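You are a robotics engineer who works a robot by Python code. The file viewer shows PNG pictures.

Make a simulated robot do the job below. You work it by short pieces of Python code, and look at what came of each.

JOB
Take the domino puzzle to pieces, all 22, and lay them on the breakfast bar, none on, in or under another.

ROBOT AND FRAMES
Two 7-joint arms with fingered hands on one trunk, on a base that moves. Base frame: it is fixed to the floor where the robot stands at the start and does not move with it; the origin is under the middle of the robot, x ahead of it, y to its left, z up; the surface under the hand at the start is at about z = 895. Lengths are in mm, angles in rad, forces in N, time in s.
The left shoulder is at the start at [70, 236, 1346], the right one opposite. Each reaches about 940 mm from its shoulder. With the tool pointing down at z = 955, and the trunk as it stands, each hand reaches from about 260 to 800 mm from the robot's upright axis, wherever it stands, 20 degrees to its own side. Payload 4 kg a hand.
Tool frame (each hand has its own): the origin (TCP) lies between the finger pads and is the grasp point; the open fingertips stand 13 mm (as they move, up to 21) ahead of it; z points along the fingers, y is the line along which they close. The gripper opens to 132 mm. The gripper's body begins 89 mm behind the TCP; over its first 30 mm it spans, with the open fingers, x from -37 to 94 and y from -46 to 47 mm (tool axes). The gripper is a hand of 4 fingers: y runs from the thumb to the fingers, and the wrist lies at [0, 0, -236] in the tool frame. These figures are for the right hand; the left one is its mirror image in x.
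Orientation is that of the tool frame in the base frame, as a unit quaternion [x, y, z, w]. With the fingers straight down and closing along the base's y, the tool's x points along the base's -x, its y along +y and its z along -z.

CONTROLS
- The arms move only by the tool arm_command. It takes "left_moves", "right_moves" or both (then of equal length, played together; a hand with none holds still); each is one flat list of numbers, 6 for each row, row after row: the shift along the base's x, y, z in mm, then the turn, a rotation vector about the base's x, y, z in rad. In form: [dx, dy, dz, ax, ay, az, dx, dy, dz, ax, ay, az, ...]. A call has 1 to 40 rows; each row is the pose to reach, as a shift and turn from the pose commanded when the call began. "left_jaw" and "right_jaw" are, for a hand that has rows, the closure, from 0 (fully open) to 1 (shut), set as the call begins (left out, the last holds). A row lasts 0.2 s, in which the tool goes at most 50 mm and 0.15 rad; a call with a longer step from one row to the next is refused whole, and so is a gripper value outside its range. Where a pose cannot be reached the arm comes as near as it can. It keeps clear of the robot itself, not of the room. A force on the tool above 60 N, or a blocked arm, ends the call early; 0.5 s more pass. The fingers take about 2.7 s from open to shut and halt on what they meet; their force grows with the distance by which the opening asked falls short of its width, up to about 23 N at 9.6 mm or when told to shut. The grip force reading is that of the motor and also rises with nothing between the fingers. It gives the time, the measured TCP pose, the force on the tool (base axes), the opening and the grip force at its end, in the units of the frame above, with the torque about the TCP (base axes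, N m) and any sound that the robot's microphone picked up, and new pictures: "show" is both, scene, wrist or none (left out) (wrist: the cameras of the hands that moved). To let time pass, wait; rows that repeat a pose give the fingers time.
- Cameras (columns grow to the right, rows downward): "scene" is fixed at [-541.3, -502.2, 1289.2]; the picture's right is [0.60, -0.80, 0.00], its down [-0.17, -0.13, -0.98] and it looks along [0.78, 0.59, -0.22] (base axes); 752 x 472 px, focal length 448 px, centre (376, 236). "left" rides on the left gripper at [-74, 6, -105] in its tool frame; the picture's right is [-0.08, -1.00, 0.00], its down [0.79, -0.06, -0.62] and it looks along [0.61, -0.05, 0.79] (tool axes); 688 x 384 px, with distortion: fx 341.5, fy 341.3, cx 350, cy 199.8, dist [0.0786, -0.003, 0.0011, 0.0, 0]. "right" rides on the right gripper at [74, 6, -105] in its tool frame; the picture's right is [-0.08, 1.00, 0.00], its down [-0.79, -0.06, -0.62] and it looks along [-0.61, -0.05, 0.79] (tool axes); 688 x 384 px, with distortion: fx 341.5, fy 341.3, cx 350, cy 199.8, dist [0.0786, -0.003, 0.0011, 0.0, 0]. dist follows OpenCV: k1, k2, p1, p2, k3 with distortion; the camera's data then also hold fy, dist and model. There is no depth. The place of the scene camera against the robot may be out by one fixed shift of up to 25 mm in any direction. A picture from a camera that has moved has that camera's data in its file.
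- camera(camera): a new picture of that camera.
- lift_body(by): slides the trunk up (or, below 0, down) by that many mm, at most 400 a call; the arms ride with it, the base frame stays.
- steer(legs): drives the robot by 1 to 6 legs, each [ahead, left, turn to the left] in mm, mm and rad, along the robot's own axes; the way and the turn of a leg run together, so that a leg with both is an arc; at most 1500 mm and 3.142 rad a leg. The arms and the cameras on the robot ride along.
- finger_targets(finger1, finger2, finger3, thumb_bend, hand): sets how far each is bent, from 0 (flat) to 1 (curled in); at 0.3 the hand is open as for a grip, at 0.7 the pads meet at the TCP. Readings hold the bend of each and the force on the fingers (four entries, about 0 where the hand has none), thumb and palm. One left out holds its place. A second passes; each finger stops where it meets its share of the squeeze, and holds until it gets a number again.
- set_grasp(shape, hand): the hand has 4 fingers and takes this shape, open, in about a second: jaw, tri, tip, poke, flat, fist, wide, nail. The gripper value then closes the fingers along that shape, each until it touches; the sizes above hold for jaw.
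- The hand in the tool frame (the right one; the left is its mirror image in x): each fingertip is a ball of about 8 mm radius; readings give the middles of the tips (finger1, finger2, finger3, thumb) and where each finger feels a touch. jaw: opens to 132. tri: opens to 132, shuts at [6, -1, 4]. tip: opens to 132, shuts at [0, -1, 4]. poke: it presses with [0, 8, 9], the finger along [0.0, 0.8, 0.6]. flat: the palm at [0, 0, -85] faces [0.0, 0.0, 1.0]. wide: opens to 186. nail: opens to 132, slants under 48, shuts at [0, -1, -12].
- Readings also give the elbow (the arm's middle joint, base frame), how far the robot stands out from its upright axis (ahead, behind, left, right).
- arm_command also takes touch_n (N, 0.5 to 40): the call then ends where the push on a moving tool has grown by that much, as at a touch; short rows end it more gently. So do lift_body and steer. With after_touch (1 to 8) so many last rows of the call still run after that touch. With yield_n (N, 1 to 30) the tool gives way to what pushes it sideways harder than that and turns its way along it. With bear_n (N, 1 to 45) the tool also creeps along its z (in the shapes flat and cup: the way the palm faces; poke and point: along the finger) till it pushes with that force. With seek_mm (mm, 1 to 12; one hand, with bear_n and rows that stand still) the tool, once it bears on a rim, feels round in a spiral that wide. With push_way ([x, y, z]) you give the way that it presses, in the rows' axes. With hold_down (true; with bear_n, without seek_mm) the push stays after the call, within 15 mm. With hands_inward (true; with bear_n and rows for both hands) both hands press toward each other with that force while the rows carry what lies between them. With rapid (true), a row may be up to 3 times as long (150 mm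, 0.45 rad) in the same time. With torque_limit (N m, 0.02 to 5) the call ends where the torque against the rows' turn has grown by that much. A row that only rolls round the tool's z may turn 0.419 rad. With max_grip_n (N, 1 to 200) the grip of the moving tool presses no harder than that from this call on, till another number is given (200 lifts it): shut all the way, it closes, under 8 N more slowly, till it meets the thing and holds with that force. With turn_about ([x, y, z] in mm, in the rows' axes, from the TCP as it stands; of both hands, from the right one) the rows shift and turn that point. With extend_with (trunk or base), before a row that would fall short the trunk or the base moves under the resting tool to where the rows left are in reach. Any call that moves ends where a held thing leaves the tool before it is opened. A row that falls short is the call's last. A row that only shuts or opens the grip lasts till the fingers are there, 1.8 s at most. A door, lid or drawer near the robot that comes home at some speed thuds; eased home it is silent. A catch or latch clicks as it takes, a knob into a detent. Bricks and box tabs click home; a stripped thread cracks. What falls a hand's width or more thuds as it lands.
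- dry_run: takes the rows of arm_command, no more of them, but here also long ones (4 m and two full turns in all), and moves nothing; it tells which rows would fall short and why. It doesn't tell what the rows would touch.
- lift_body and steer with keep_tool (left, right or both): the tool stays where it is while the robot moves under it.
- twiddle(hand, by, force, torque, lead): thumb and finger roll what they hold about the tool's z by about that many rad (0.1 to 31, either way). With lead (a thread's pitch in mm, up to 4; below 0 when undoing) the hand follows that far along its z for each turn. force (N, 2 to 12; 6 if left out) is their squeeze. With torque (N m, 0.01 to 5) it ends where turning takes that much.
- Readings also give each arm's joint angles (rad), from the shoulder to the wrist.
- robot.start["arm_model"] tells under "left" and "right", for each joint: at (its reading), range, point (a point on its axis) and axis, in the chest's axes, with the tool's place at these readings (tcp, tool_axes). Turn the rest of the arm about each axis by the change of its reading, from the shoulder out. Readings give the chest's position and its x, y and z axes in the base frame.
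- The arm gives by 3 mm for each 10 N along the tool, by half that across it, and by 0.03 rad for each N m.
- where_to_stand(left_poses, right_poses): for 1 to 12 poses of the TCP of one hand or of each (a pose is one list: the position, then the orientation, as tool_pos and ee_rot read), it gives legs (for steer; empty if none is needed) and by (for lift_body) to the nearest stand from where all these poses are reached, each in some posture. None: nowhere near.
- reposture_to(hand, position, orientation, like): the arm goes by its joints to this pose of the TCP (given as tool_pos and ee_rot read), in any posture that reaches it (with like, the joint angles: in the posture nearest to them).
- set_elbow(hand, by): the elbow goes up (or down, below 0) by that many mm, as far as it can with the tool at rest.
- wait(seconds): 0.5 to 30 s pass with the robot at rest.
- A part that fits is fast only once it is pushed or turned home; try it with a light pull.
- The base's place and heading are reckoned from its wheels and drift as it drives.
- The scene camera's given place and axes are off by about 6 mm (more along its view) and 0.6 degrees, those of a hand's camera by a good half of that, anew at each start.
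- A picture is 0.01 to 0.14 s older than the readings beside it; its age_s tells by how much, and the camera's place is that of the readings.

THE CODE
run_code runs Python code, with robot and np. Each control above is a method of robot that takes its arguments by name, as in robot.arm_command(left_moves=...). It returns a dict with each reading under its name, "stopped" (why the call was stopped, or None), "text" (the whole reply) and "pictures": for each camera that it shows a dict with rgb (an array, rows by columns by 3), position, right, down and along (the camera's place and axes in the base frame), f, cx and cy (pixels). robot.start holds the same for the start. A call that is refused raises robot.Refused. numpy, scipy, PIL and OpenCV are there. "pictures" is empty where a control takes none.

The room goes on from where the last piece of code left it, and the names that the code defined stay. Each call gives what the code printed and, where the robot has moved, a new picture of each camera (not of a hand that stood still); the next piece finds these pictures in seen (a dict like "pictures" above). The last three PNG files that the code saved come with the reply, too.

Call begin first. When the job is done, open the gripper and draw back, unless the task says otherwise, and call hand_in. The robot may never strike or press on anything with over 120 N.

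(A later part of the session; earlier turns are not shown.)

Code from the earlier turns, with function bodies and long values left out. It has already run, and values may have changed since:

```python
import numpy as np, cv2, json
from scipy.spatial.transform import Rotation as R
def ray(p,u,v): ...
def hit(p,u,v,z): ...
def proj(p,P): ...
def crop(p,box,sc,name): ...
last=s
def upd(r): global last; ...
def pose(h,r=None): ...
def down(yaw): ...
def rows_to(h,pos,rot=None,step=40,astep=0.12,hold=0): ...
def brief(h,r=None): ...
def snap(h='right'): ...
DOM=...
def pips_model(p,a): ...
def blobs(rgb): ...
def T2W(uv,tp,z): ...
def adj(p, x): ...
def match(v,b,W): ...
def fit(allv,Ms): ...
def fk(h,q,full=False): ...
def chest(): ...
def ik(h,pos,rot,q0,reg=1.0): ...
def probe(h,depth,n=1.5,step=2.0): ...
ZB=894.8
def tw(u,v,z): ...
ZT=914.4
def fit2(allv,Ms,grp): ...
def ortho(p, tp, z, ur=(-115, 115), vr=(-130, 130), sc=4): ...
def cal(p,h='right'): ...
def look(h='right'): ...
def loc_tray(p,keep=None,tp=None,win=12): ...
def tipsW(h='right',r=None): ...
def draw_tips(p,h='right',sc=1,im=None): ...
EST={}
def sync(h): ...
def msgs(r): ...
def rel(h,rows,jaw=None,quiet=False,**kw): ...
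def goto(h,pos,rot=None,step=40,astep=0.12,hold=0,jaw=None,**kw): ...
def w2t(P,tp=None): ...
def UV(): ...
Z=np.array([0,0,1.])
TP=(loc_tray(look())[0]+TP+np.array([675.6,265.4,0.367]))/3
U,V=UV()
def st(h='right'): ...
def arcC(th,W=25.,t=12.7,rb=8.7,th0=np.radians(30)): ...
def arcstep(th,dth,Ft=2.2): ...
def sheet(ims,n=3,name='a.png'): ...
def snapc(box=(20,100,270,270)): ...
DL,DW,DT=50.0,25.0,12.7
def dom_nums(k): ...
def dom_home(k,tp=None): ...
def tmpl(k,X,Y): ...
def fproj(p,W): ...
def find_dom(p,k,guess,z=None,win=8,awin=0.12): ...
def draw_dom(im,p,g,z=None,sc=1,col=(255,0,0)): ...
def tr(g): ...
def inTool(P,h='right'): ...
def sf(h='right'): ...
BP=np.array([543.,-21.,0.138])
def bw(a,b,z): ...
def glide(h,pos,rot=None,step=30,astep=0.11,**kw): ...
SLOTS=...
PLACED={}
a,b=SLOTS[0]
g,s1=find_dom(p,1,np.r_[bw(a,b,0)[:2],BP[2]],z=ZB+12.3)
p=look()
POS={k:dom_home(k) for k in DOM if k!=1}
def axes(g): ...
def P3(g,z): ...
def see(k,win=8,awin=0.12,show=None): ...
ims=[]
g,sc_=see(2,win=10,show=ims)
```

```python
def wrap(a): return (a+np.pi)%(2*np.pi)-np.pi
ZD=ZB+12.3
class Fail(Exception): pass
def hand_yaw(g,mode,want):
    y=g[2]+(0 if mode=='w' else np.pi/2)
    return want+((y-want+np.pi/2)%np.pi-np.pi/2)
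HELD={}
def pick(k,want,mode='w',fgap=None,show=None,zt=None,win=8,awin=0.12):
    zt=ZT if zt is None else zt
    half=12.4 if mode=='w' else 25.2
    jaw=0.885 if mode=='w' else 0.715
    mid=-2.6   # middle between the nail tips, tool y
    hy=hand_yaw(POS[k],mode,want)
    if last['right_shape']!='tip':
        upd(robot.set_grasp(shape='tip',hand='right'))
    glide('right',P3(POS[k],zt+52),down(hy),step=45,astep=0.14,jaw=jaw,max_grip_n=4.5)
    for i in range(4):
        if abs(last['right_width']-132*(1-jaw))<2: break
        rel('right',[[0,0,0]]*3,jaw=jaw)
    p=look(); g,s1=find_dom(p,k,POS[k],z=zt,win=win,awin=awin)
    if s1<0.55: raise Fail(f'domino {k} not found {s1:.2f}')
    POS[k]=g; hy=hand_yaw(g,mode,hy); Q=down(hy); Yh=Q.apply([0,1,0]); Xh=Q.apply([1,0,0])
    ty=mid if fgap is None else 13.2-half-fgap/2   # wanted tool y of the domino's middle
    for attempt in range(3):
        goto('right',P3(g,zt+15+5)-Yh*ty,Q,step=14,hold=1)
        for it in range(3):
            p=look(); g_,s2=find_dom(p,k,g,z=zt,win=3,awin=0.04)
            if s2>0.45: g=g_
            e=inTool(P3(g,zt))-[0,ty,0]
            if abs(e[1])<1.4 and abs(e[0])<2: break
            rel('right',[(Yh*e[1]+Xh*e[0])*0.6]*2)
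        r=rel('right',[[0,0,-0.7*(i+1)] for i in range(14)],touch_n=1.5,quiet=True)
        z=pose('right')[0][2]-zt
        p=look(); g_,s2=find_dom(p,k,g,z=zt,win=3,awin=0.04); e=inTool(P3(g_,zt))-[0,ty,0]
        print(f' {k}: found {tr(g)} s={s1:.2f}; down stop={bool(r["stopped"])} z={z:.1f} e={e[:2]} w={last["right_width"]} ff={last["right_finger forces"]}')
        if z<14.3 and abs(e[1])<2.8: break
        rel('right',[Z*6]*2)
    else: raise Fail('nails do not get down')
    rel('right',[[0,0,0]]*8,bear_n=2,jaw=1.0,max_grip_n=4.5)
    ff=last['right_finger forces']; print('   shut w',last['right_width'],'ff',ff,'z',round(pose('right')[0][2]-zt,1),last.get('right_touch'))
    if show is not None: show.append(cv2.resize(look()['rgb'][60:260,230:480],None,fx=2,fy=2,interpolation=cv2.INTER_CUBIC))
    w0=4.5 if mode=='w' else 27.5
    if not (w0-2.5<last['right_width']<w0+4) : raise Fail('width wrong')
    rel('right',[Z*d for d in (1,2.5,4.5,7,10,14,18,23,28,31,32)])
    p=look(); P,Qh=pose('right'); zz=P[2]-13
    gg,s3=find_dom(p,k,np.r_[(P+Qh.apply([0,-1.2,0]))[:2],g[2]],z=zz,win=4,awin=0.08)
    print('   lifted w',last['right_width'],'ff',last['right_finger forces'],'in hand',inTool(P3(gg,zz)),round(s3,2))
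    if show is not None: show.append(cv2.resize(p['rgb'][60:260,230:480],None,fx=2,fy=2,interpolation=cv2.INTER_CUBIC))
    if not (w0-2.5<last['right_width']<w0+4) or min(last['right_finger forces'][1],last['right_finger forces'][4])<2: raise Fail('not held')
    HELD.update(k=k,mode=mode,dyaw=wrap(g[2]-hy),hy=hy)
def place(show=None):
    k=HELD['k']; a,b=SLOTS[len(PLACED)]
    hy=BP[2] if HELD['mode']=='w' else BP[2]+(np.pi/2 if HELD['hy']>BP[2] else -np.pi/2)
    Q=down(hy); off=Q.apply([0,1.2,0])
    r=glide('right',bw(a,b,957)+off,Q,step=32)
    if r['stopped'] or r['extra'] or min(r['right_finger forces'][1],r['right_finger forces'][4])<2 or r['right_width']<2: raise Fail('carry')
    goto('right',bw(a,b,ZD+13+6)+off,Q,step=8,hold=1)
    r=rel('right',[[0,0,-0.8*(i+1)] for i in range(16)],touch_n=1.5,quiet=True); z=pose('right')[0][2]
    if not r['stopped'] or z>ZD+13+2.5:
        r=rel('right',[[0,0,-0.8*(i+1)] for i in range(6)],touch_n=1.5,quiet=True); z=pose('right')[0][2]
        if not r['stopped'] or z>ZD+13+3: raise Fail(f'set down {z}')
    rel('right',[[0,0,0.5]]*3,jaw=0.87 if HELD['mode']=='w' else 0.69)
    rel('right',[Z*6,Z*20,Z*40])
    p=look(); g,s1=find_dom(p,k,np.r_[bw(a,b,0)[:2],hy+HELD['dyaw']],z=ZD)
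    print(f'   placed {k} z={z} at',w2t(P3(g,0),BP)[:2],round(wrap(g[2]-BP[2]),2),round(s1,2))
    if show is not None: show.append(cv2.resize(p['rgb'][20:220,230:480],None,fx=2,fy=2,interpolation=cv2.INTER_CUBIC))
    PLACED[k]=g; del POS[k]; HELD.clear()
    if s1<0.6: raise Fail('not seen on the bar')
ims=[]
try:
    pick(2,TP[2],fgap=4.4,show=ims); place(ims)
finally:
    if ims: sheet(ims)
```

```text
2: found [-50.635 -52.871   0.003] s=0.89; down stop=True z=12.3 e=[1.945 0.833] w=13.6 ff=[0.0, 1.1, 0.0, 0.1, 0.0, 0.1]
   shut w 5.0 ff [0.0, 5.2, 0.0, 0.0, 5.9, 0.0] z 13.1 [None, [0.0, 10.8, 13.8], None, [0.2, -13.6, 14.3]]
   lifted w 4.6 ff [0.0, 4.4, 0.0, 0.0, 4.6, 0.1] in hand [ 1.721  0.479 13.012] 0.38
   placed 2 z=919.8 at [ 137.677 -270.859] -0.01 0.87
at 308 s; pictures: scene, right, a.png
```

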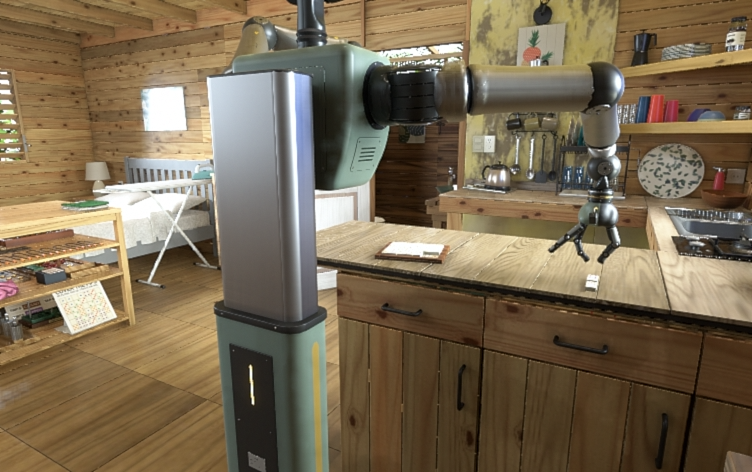

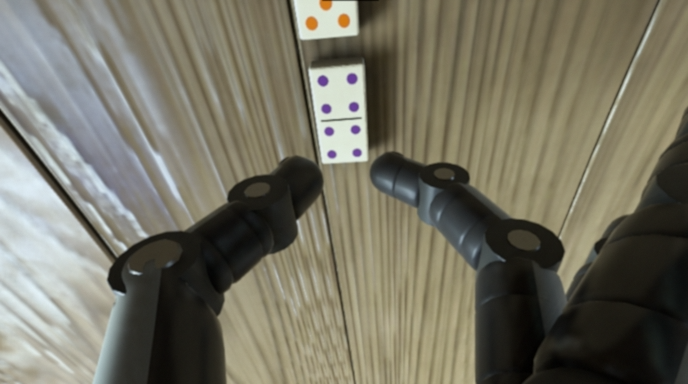

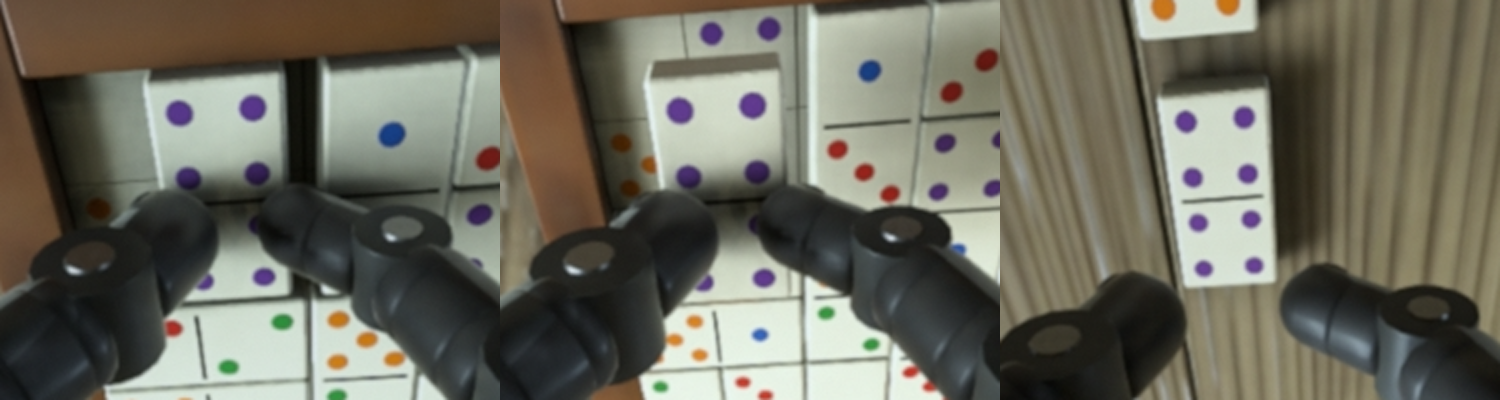

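```python
def pad_ready():
    if last['right_shape']!='wide':
        upd(robot.set_grasp(shape='wide',hand='right'))
        rel('right',[[0,0,0]]*3,jaw=0.1)
        print('wide',last['right_width'],last['right_fingertips'])
glide('right',tw(-51,0,975),down(TP[2]),step=45)
pad_ready()
p=look(); crop(p,(0,0,688,384),1.5,'a.png')
```

```text
wide 168.7 [[23.1, 91.0, -6.4], [0.5, 90.9, -6.0], [-23.8, 95.1, -8.1], [-0.1, -92.4, -7.4]]
at 315 s; pictures: scene, right, a.png
```

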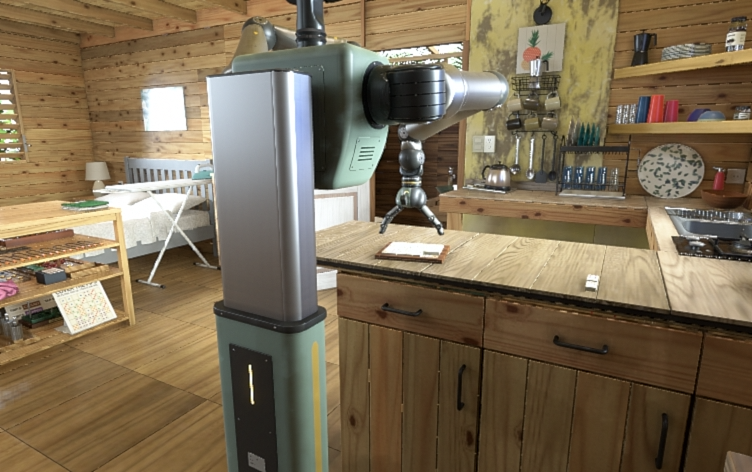

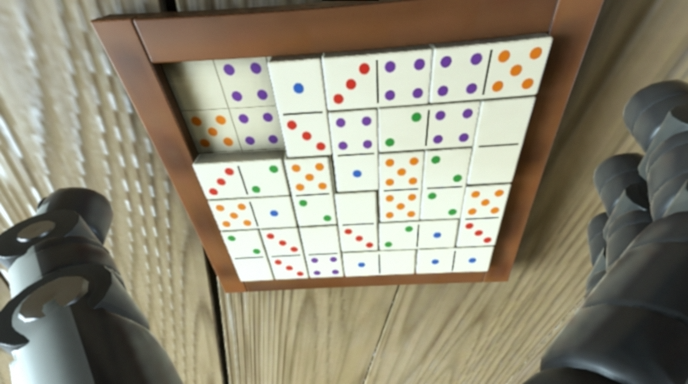

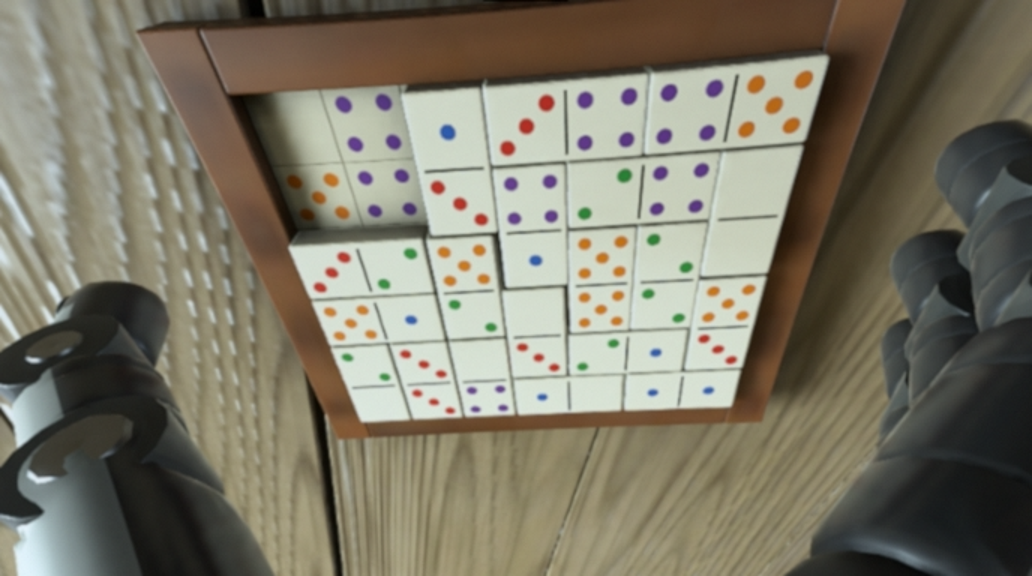

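```python
sync('left'); glide('left',[500,640,1200],down(1.9),step=45); brief('left')
sync('right')
TW=np.array([0,-92.4,-7.0])
def drag(k,path,force=2.5,off=(0,0),show=None,tilt=4):
    # path: list of (du,dv) shifts in tray axes, one after another
    Q=R.from_rotvec(U*np.radians(tilt))*down(TP[2])
    g=POS[k]; c=P3(g,ZT)+U*off[0]+V*off[1]
    if pose('right')[0][2]<940: rel('right',[Z*12,Z*28])
    glide('right',c+Z*35-Q.apply(TW),Q,step=45,astep=0.14)
    pad_ready()
    p=look(); g,s1=find_dom(p,k,POS[k],win=5,awin=0.08)
    if s1>0.55: POS[k]=g
    g=POS[k]; c=P3(g,ZT)+U*off[0]+V*off[1]
    goto('right',c+Z*(9+6)-Q.apply(TW),Q,step=10,hold=1)
    r=rel('right',[[0,0,-1*(i+1)] for i in range(14)],touch_n=1.5,quiet=True)
    if not r['stopped']: raise Fail('no touch')
    r=rel('right',[[0,0,0]]*3,bear_n=force,push_way=[0,0,-1])
    info=(r['right_finger forces'][4],r['right_fingertips'][3],(r.get('right_touch') or [0]*4)[3])
    rows=[];cur=np.zeros(3)
    for du,dv in path:
        d=U*du+V*dv; n=int(np.ceil(np.linalg.norm(d)/3.0))
        rows+=[cur+d*(i+1)/n for i in range(n)]; cur=cur+d
    r=rel('right',rows+[rows[-1]],bear_n=force,push_way=[0,0,-1])
    f=r['right_finger forces']
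    rel('right',[Z*6,Z*20,Z*45])
    # look from a place where the domino is in clear view
    guess=g+np.r_[cur[:2]*0.9,0]
    glide('right',P3(guess,975)+V*20,down(TP[2]),step=45)
    p=look(); g2,s2=find_dom(p,k,guess,win=max(8,0.3*np.linalg.norm(cur)),awin=0.32)
    print(f' drag {k}: from {tr(g)} ({s1:.2f}) to {tr(g2)} ({s2:.2f}) moved {tr(g2)-tr(g)}',info,f)
    if show is not None:
        im=p['rgb'].copy(); draw_dom(im,p,g2); show.append(cv2.resize(im[0:300,150:525],(500,400),interpolation=cv2.INTER_CUBIC))
    if s2<0.6: raise Fail('lost')
    POS[k]=g2
ims=[]
try:
    drag(3,[(0,-15)],show=ims)
finally:
    if ims: sheet(ims)
```

```text
left t 317.3 pos [501.2, 641.1, 1197.3] q [0.813, -0.582, -0.001, 0.001] F [0.2, -0.1, -0.2] w 131.8 g 0.2 ff [0.0, 0.0, 0.1, 0.0, 0.0, 0.1]
 drag 3: from [-51.688 -24.423   0.003] (0.91) to [-50.307 -38.813   0.001] (0.92) moved [  1.38  -14.39   -0.002] (2.0, [0.9, -93.9, -7.8], [-0.3, -93.7, 0.4]) [0.0, 0.1, 0.1, 0.0, 2.8, 0.0]
at 326 s; pictures: scene, right, left, a.png
```

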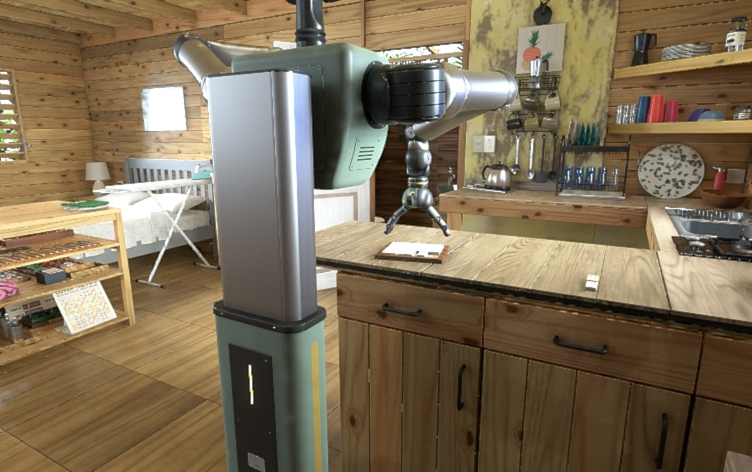

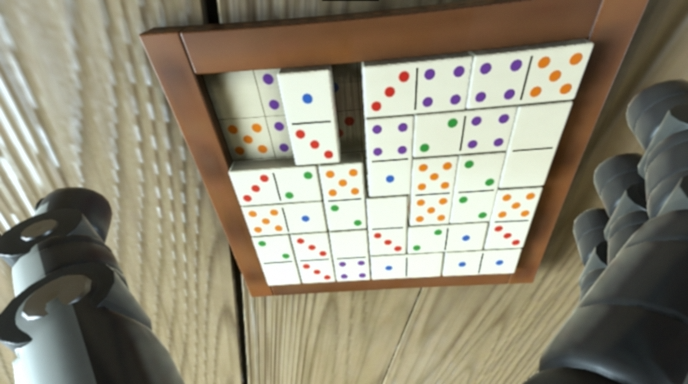

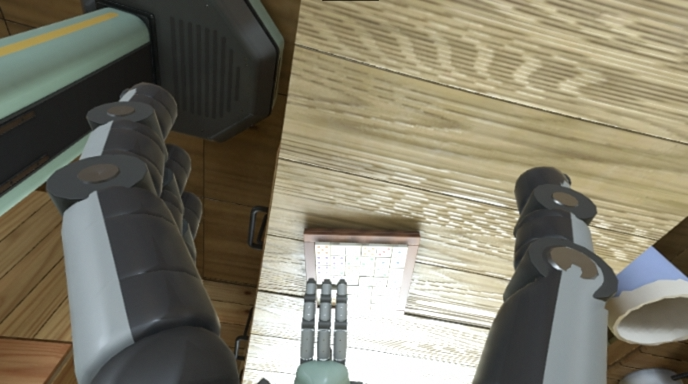

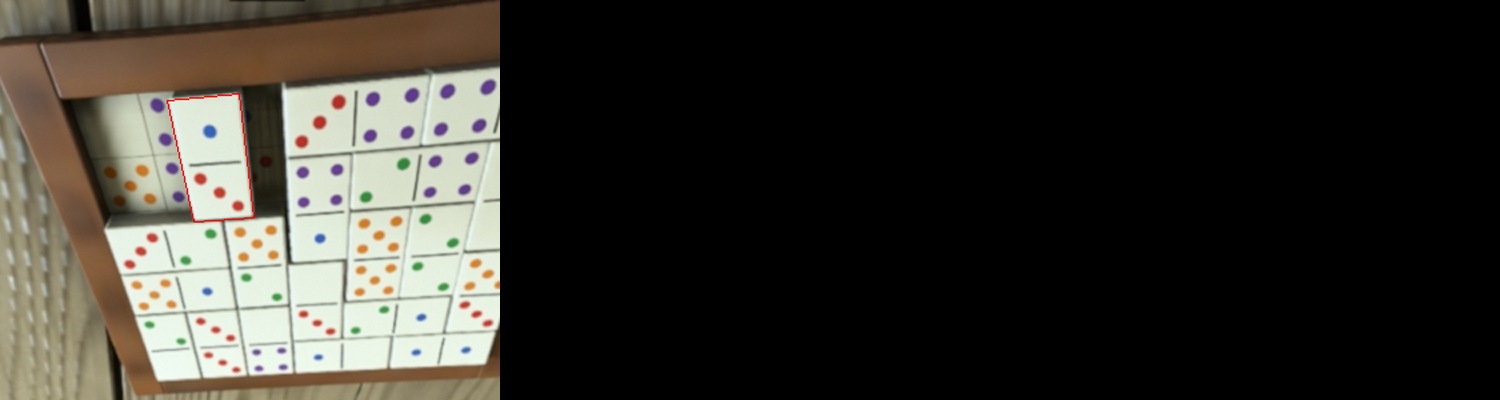

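```python
ims=[]
try:
    pick(3,TP[2],show=ims); place(ims)
    drag(9,[(-32,0)],show=ims)
    drag(10,[(-16,0)],show=ims)
finally:
    if ims: sheet(ims)
```

```text
3: found [-51.408 -38.172   0.003] s=0.92; down stop=True z=11.5 e=[ 0.902 -0.312] w=15.0 ff=[0.0, 0.0, 0.0, 0.0, 2.0, 0.0]
   shut w 10.6 ff [0.0, 2.7, 0.0, 0.1, 4.7, 0.0] z 13.1 [None, [1.8, 10.5, 13.2], None, [-0.2, -14.9, 12.8]]
Traceback (most recent call last):
  File "code42", line 4, in <module>
    pick(3,TP[2],show=ims); place(ims)
    ~~~~^^^^^^^^^^^^^^^^^^
  File "code39", line 44, in pick
    if not (w0-2.5<last['right_width']<w0+4) : raise Fail('width wrong')
                                               ^^^^^^^^^^^^^^^^^^^^^^^^^
Fail: width wrong
at 338 s; pictures: scene, right, a.png
```

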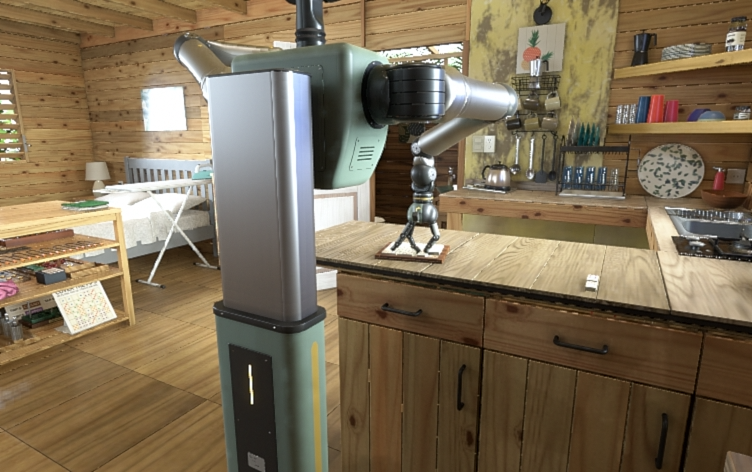

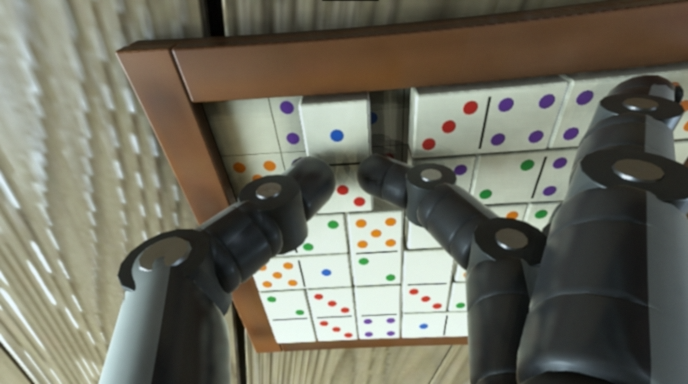

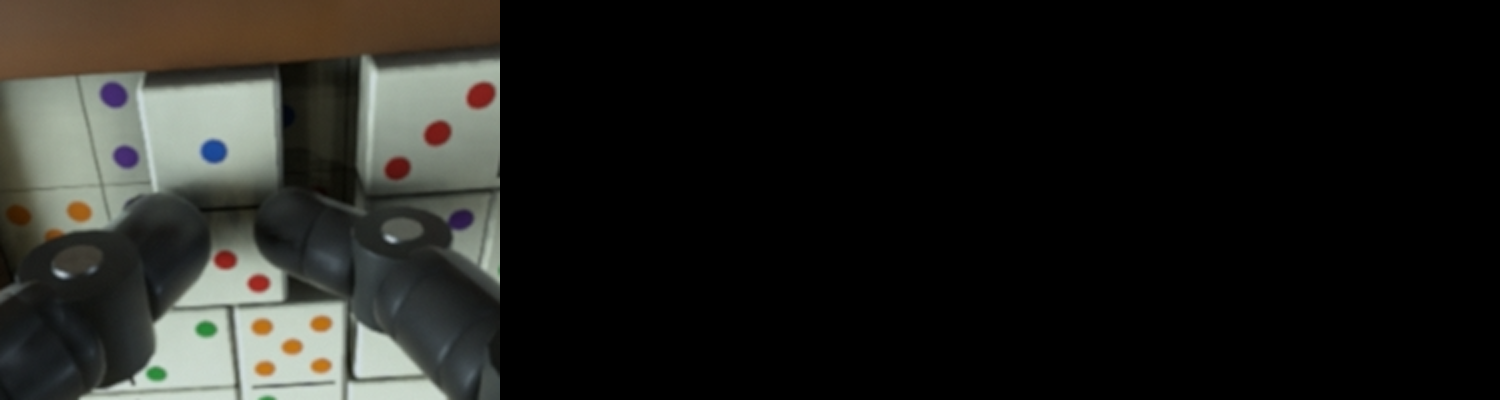

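```python
ims=[]
for i in range(4):
    rel('right',[[0,0,0]]*5,bear_n=1,jaw=1.0,max_grip_n=6) if i<1 else rel('right',[Z*0.6]*4,jaw=1.0)
    sf(); snapc((230,60,480,260))
    if last['right_width']<6.5: break
sheet(ims)
```

```text
t 338.8 tcp [-50.931 -34.864 927.7  ] w 9.5 g 5.6 ff [0.1, 4.5, 0.0, 0.0, 5.5, 0.0] Fm [-0.09, -0.24, 1.29] touch [None, [0.9, 10.0, 13.3], None, [-0.1, -13.9, 13.3]] tips [-0.1, 12.3, 5.1] [-0.5, -12.9, 3.1]
t 339.6 tcp [-49.869 -36.559 927.3  ] w 9.5 g 6.3 ff [0.0, 4.1, 0.0, 0.0, 5.0, 0.0] Fm [-0.27, -0.33, 0.24] touch [None, [0.7, 9.9, 13.2], None, [0.1, -14.9, 12.9]] tips [-0.1, 12.3, 5.1] [-0.5, -12.9, 3.1]
t 340.5 tcp [-49.438 -36.832 927.7  ] w 9.5 g 5.9 ff [0.0, 4.0, 0.0, 0.0, 5.0, 0.0] Fm [-0.05, 0.0, -0.24] touch [None, [1.4, 10.1, 13.1], None, [-0.1, -15.2, 13.0]] tips [-0.1, 12.3, 5.1] [-0.5, -12.9, 3.1]
t 341.4 tcp [-49.438 -36.832 927.6  ] w 9.5 g 6.3 ff [0.1, 4.1, 0.1, 0.0, 5.0, 0.1] Fm [0.18, -0.44, -0.45] touch [None, [0.8, 10.0, 13.0], None, [0.2, -14.8, 13.3]] tips [-0.1, 12.3, 5.1] [-0.5, -12.9, 3.1]
at 341 s; pictures: scene, a.png
```

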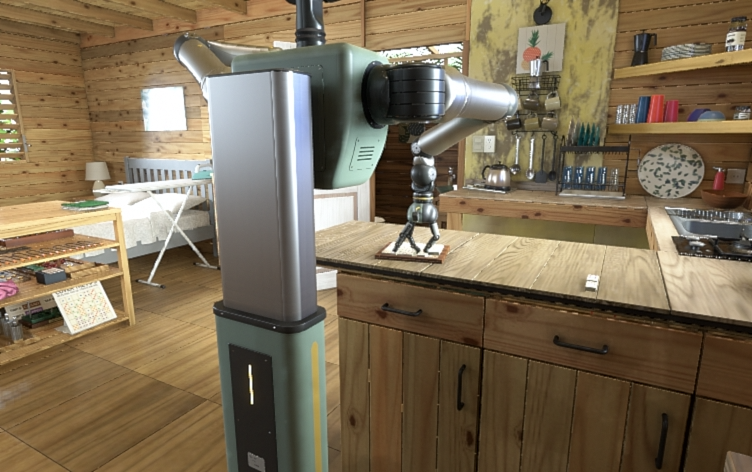

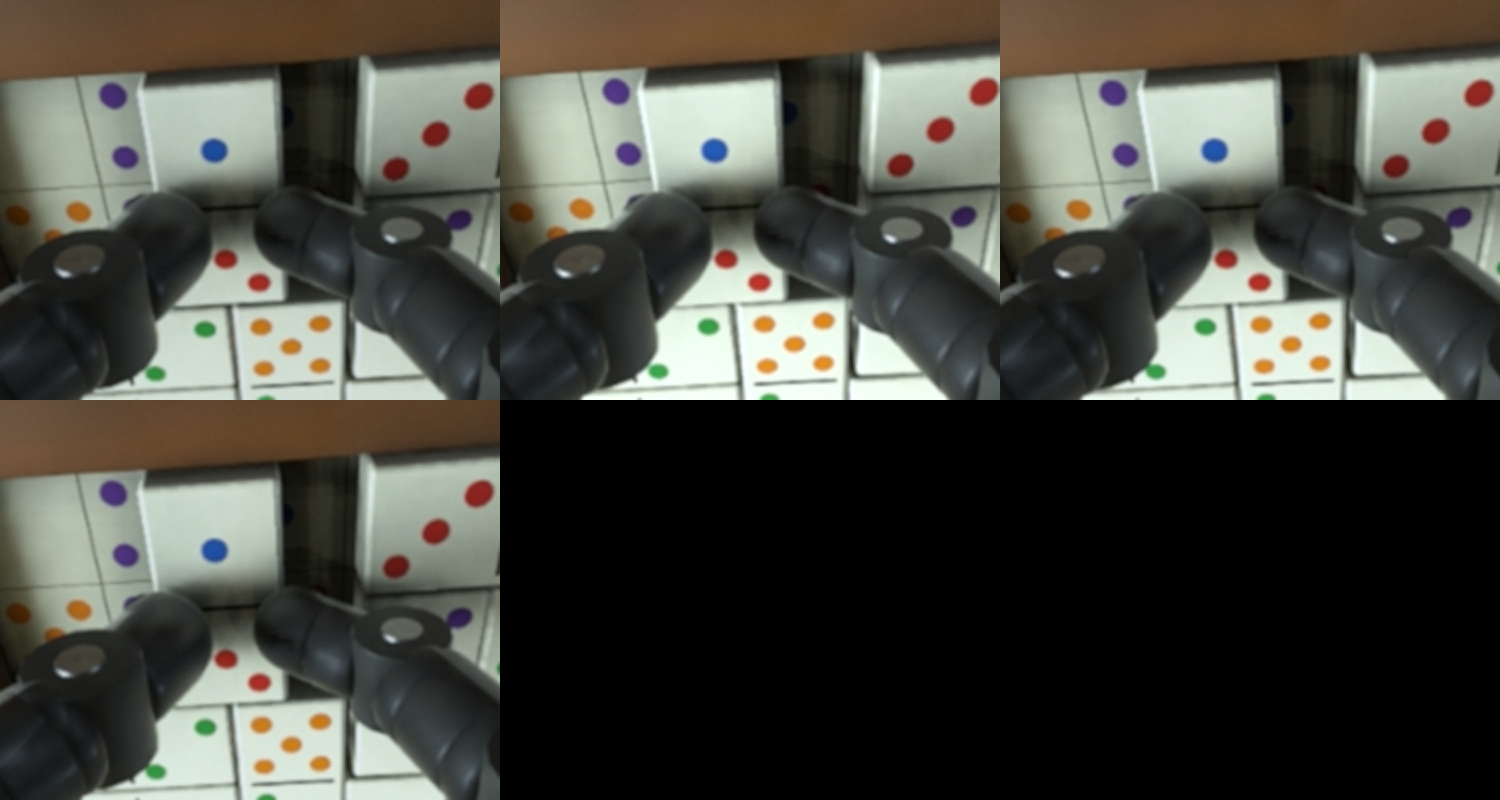

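```python
def gripok(mode):
    t=last.get('right_touch'); ff=last['right_finger forces']
    if not t or t[1] is None or t[3] is None: return False
    sp=t[1][1]-t[3][1]; w=24.8 if mode=='w' else 50.4
    return abs(sp-w)<4 and min(ff[1],ff[4])>2
def lift(k,g,hy,mode,show=None):
    rel('right',[Z*d for d in (1,2.5,4.5,7,10)],max_grip_n=5)
    if not gripok(mode): sf(); raise Fail('not held low')
    rel('right',[Z*d for d in (2,6,11,16,20,22)])
    p=look(); print('   lifted w',last['right_width'],'ff',last['right_finger forces'],last.get('right_touch'))
    if show is not None: show.append(cv2.resize(p['rgb'][60:260,230:480],None,fx=2,fy=2,interpolation=cv2.INTER_CUBIC))
    if not gripok(mode): raise Fail('not held')
    HELD.update(k=k,mode=mode,dyaw=wrap(g[2]-hy),hy=hy)
def pick(k,want,mode='w',fgap=None,show=None,zt=None,win=8,awin=0.12):
    zt=ZT if zt is None else zt
    half=12.4 if mode=='w' else 25.2
    jaw=0.885 if mode=='w' else 0.715
    mid=-2.6
    hy=hand_yaw(POS[k],mode,want)
    if pose('right')[0][2]<950: raise Fail('start low')
    if last['right_shape']!='tip':
        upd(robot.set_grasp(shape='tip',hand='right'))
    r=glide('right',P3(POS[k],zt+52),down(hy),step=45,astep=0.14,jaw=jaw,max_grip_n=5)
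    if r['extra']: raise Fail('short')
    for i in range(4):
        if abs(last['right_width']-132*(1-jaw))<2: break
        rel('right',[[0,0,0]]*3,jaw=jaw)
    p=look(); g,s1=find_dom(p,k,POS[k],z=zt,win=win,awin=awin)
    if s1<0.55: raise Fail(f'domino {k} not found {s1:.2f}')
    POS[k]=g; hy=hand_yaw(g,mode,hy); Q=down(hy); Yh=Q.apply([0,1,0]); Xh=Q.apply([1,0,0])
    ty=mid if fgap is None else 13.2-half-fgap/2
    for attempt in range(3):
        goto('right',P3(g,zt+15+5)-Yh*ty,Q,step=14,hold=1)
        for it in range(3):
            p=look(); g_,s2=find_dom(p,k,g,z=zt,win=3,awin=0.04)
            if s2>0.45: g=g_
            e=inTool(P3(g,zt))-[0,ty,0]
            if abs(e[1])<1.4 and abs(e[0])<2: break
            rel('right',[(Yh*e[1]+Xh*e[0])*0.6]*2)
        r=rel('right',[[0,0,-0.7*(i+1)] for i in range(14)],touch_n=1.5,quiet=True)
        z=pose('right')[0][2]-zt
        p=look(); g_,s2=find_dom(p,k,g,z=zt,win=3,awin=0.04); e=inTool(P3(g_ if s2>0.4 else g,zt))-[0,ty,0]
        print(f' {k}: found {tr(g)} s={s1:.2f}; down stop={bool(r["stopped"])} z={z:.1f} e={e[:2]} w={last["right_width"]} ff={last["right_finger forces"]}')
        if z<14.3 and abs(e[1])<2.8: break
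        rel('right',[Z*6]*2)
    else: raise Fail('nails do not get down')
    rel('right',[[0,0,0]]*8,bear_n=1.5,jaw=1.0,max_grip_n=5)
    ff=last['right_finger forces']; print('   shut w',last['right_width'],'ff',ff,'z',round(pose('right')[0][2]-zt,1),last.get('right_touch'))
    if not gripok(mode):
        rel('right',[[0,0,0]]*5,bear_n=1.0,jaw=1.0); sf()
        if not gripok(mode): raise Fail('grip wrong')
    lift(k,g,hy,mode,show)
ims=[]
try:
    lift(3,POS[3],TP[2],'w',ims); place(ims)
    drag(9,[(-32,0)],show=ims)
    drag(10,[(-16,0)],show=ims)
finally:
    if ims: sheet(ims)
```

```text
lifted w 9.5 ff [0.0, 3.9, 0.0, 0.0, 4.7, 0.1] [None, [0.6, 10.0, 13.0], None, [0.0, -15.1, 12.6]]
   placed 3 z=920.1 at [  75.421 -216.129] 0.01 0.92
wide 167.7 [[23.6, 90.6, -6.1], [-0.2, 92.1, -6.0], [-22.6, 92.0, -6.8], [0.1, -93.2, -8.3]]
 drag 9: from [-12.829 -64.61    1.563] (0.91) to [-46.101 -63.371   1.564] (0.91) moved [-33.272   1.239   0.   ] (1.6, [-0.4, -94.1, -9.3], [-1.0, -93.3, 0.1]) [0.1, 0.0, 0.0, 0.0, 2.4, 0.1]
 drag 10: from [ 13.008 -63.997   1.569] (0.91) to [ -3.861 -63.239   1.557] (0.90) moved [-16.869   0.758  -0.012] (2.1, [-0.5, -92.7, -9.0], [-0.5, -94.0, -0.3]) [0.0, 0.1, 0.0, 0.1, 2.5, 0.1]
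at 383 s; pictures: scene, right, a.png
```

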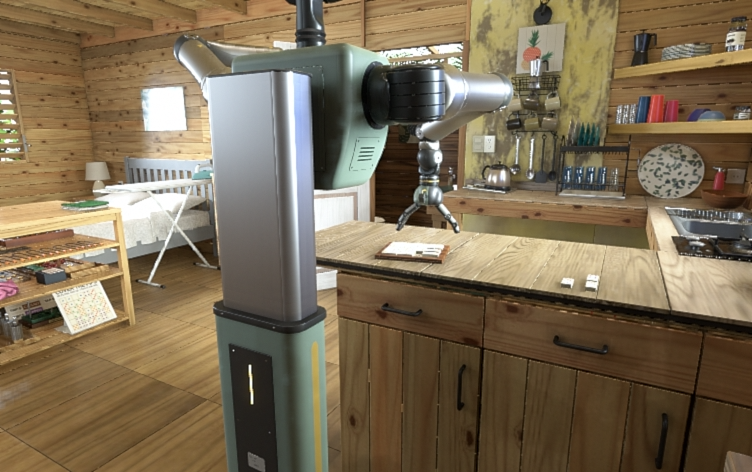

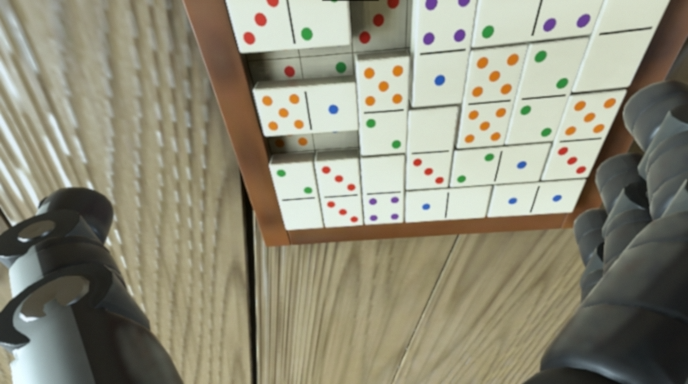

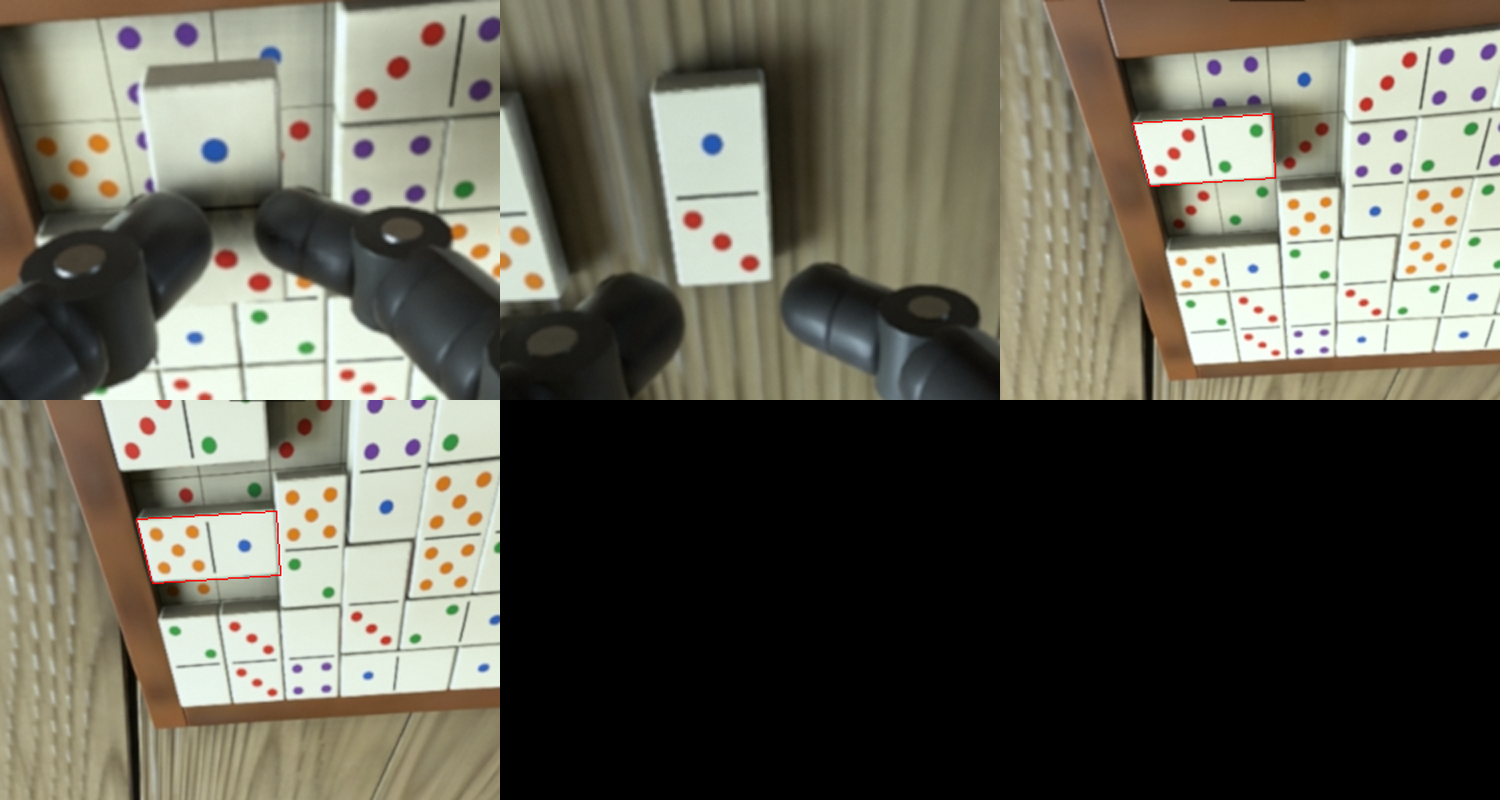

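```python
ims=[]
try:
    for k in (9,10):
        pick(k,TP[2]+np.pi/2,show=ims); place(ims)
finally:
    if ims: sheet(ims,2)
```

```text
9: found [-44.097 -63.019   1.57 ] s=0.89; down stop=True z=11.8 e=[ 2.931 -1.424] w=16.3 ff=[0.1, 0.0, 0.0, 0.1, 0.8, 0.0]
   shut w 4.1 ff [0.1, 5.6, 0.0, 0.1, 6.1, 0.0] z 13.6 [None, [-0.5, 11.0, 13.7], None, [0.5, -14.1, 15.5]]
   lifted w 4.1 ff [0.1, 5.6, 0.1, 0.0, 6.1, 0.1] [None, [0.4, 10.8, 13.9], None, [0.3, -14.4, 14.8]]
   placed 9 z=919.6 at [ 138.094 -215.653] -0.01 0.89
 10: found [ -1.476 -62.189   1.561] s=0.87; down stop=True z=11.0 e=[-1.372  1.172] w=15.7 ff=[0.0, 0.4, 0.0, 0.1, 1.0, 0.0]
   shut w 9.8 ff [0.0, 3.6, 0.0, 0.1, 4.7, 0.0] z 12.6 [None, [1.7, 10.1, 12.5], None, [-0.1, -13.4, 13.6]]
   lifted w 9.5 ff [0.0, 3.1, 0.0, 0.0, 3.3, 0.0] [None, [-0.1, 10.0, 13.3], None, [-0.2, -15.1, 14.2]]
   placed 10 z=920.5 at [ 204.787 -215.469] -0.01 0.91
at 436 s; pictures: scene, right, a.png
```

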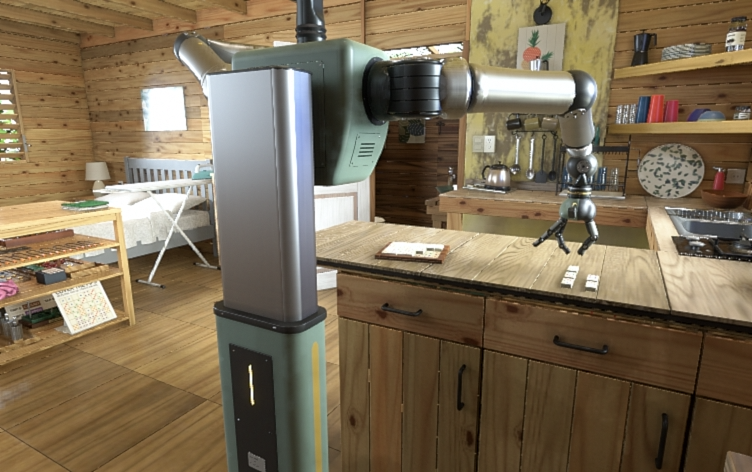

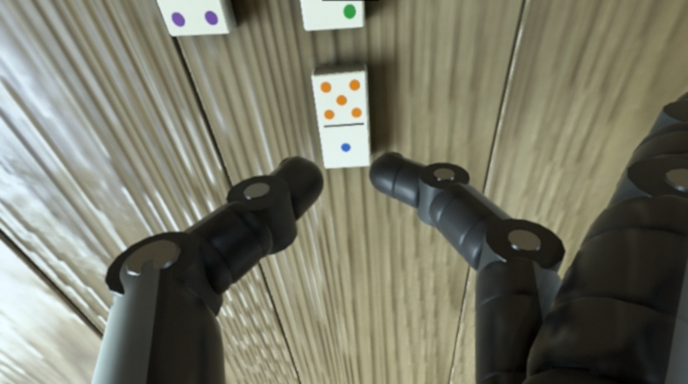

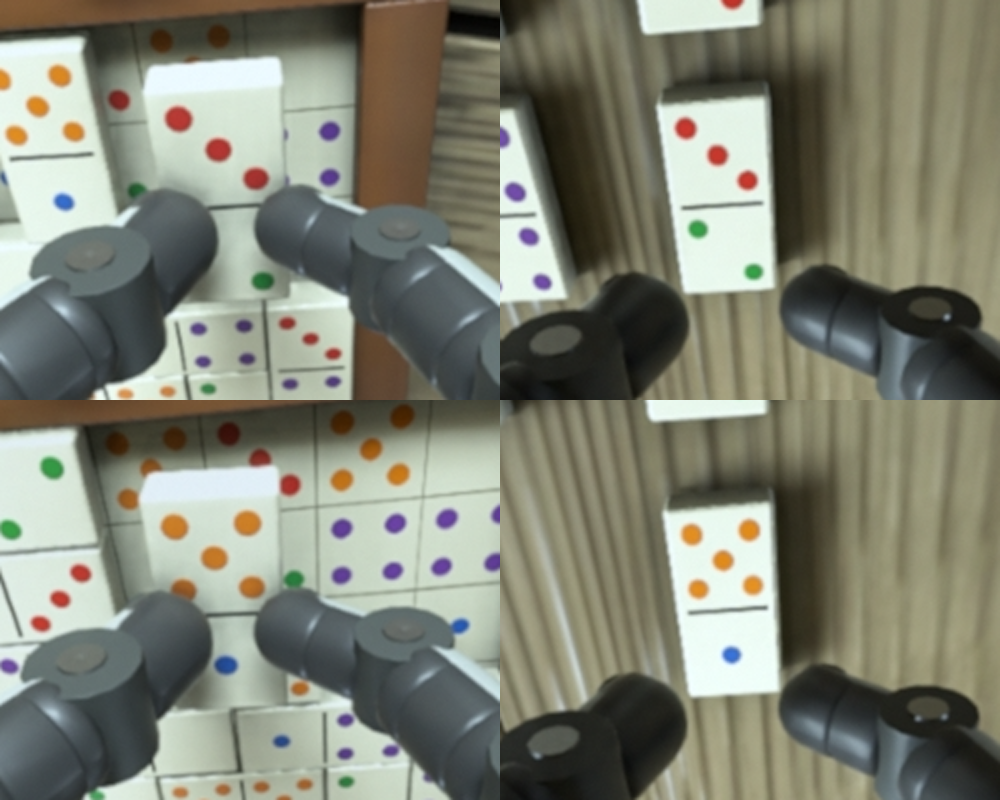

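```python
ims=[]
try:
    drag(11,[(0,-28)],show=ims)
    drag(6,[(0,-14)],show=ims)
    for k in (11,6):
        pick(k,TP[2],show=ims); place(ims)
finally:
    if ims: sheet(ims,3)
```

```text
wide 163.3 [[22.3, 91.9, -6.2], [-0.5, 92.0, -5.2], [-22.6, 91.9, -7.0], [-0.6, -93.1, -7.8]]
 drag 11: from [  0.276 -25.03   -0.014] (0.92) to [  1.307 -52.832  -0.014] (0.95) moved [  1.031 -27.801  -0.   ] (2.4, [0.0, -94.3, -8.7], [0.2, -93.5, -1.1]) [0.0, 0.0, 0.0, 0.1, 2.6, 0.0]
 drag 6: from [-25.154   0.902  -0.001] (0.88) to [-24.948 -13.482  -0.001] (0.88) moved [  0.206 -14.384   0.001] (2.1, [-0.6, -93.5, -7.6], [0.2, -93.8, -0.5]) [0.0, 0.0, 0.0, 0.1, 2.0, 0.0]
 11: found [ -0.054 -52.281  -0.012] s=0.90; down stop=False z=11.7 e=[ 0.002 -0.698] w=16.0 ff=[0.0, 0.1, 0.1, 0.0, 1.3, 0.0]
   shut w 6.4 ff [0.0, 5.3, 0.1, 0.0, 6.5, 0.1] z 12.3 [None, [0.2, 13.1, 14.4], None, [0.1, -10.8, 14.6]]
   lifted w 5.6 ff [0.0, 5.0, 0.0, 0.0, 5.6, 0.0] [None, [0.1, 14.1, 13.5], None, [0.8, -10.9, 14.2]]
   placed 11 z=919.1 at [  72.765 -159.023] -0.01 0.9
 6: found [-24.976 -12.697  -0.002] s=0.90; down stop=True z=10.7 e=[ 1.102 -0.979] w=15.4 ff=[0.0, 0.2, 0.1, 0.0, 0.7, 0.0]
   shut w 13.8 ff [0.0, 2.9, 0.1, 0.1, 4.2, 0.0] z 10.7 [None, [-1.0, 9.0, 11.3], None, [0.4, -14.7, 11.6]]
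   lifted w 13.6 ff [0.0, 2.5, 0.0, 0.1, 2.6, 0.0] [None, [-0.8, 9.0, 11.1], None, [0.1, -15.5, 13.3]]
   placed 6 z=918.7 at [ 138.042 -159.95 ] -0.0 0.89
at 514 s; pictures: scene, right, a.png
```

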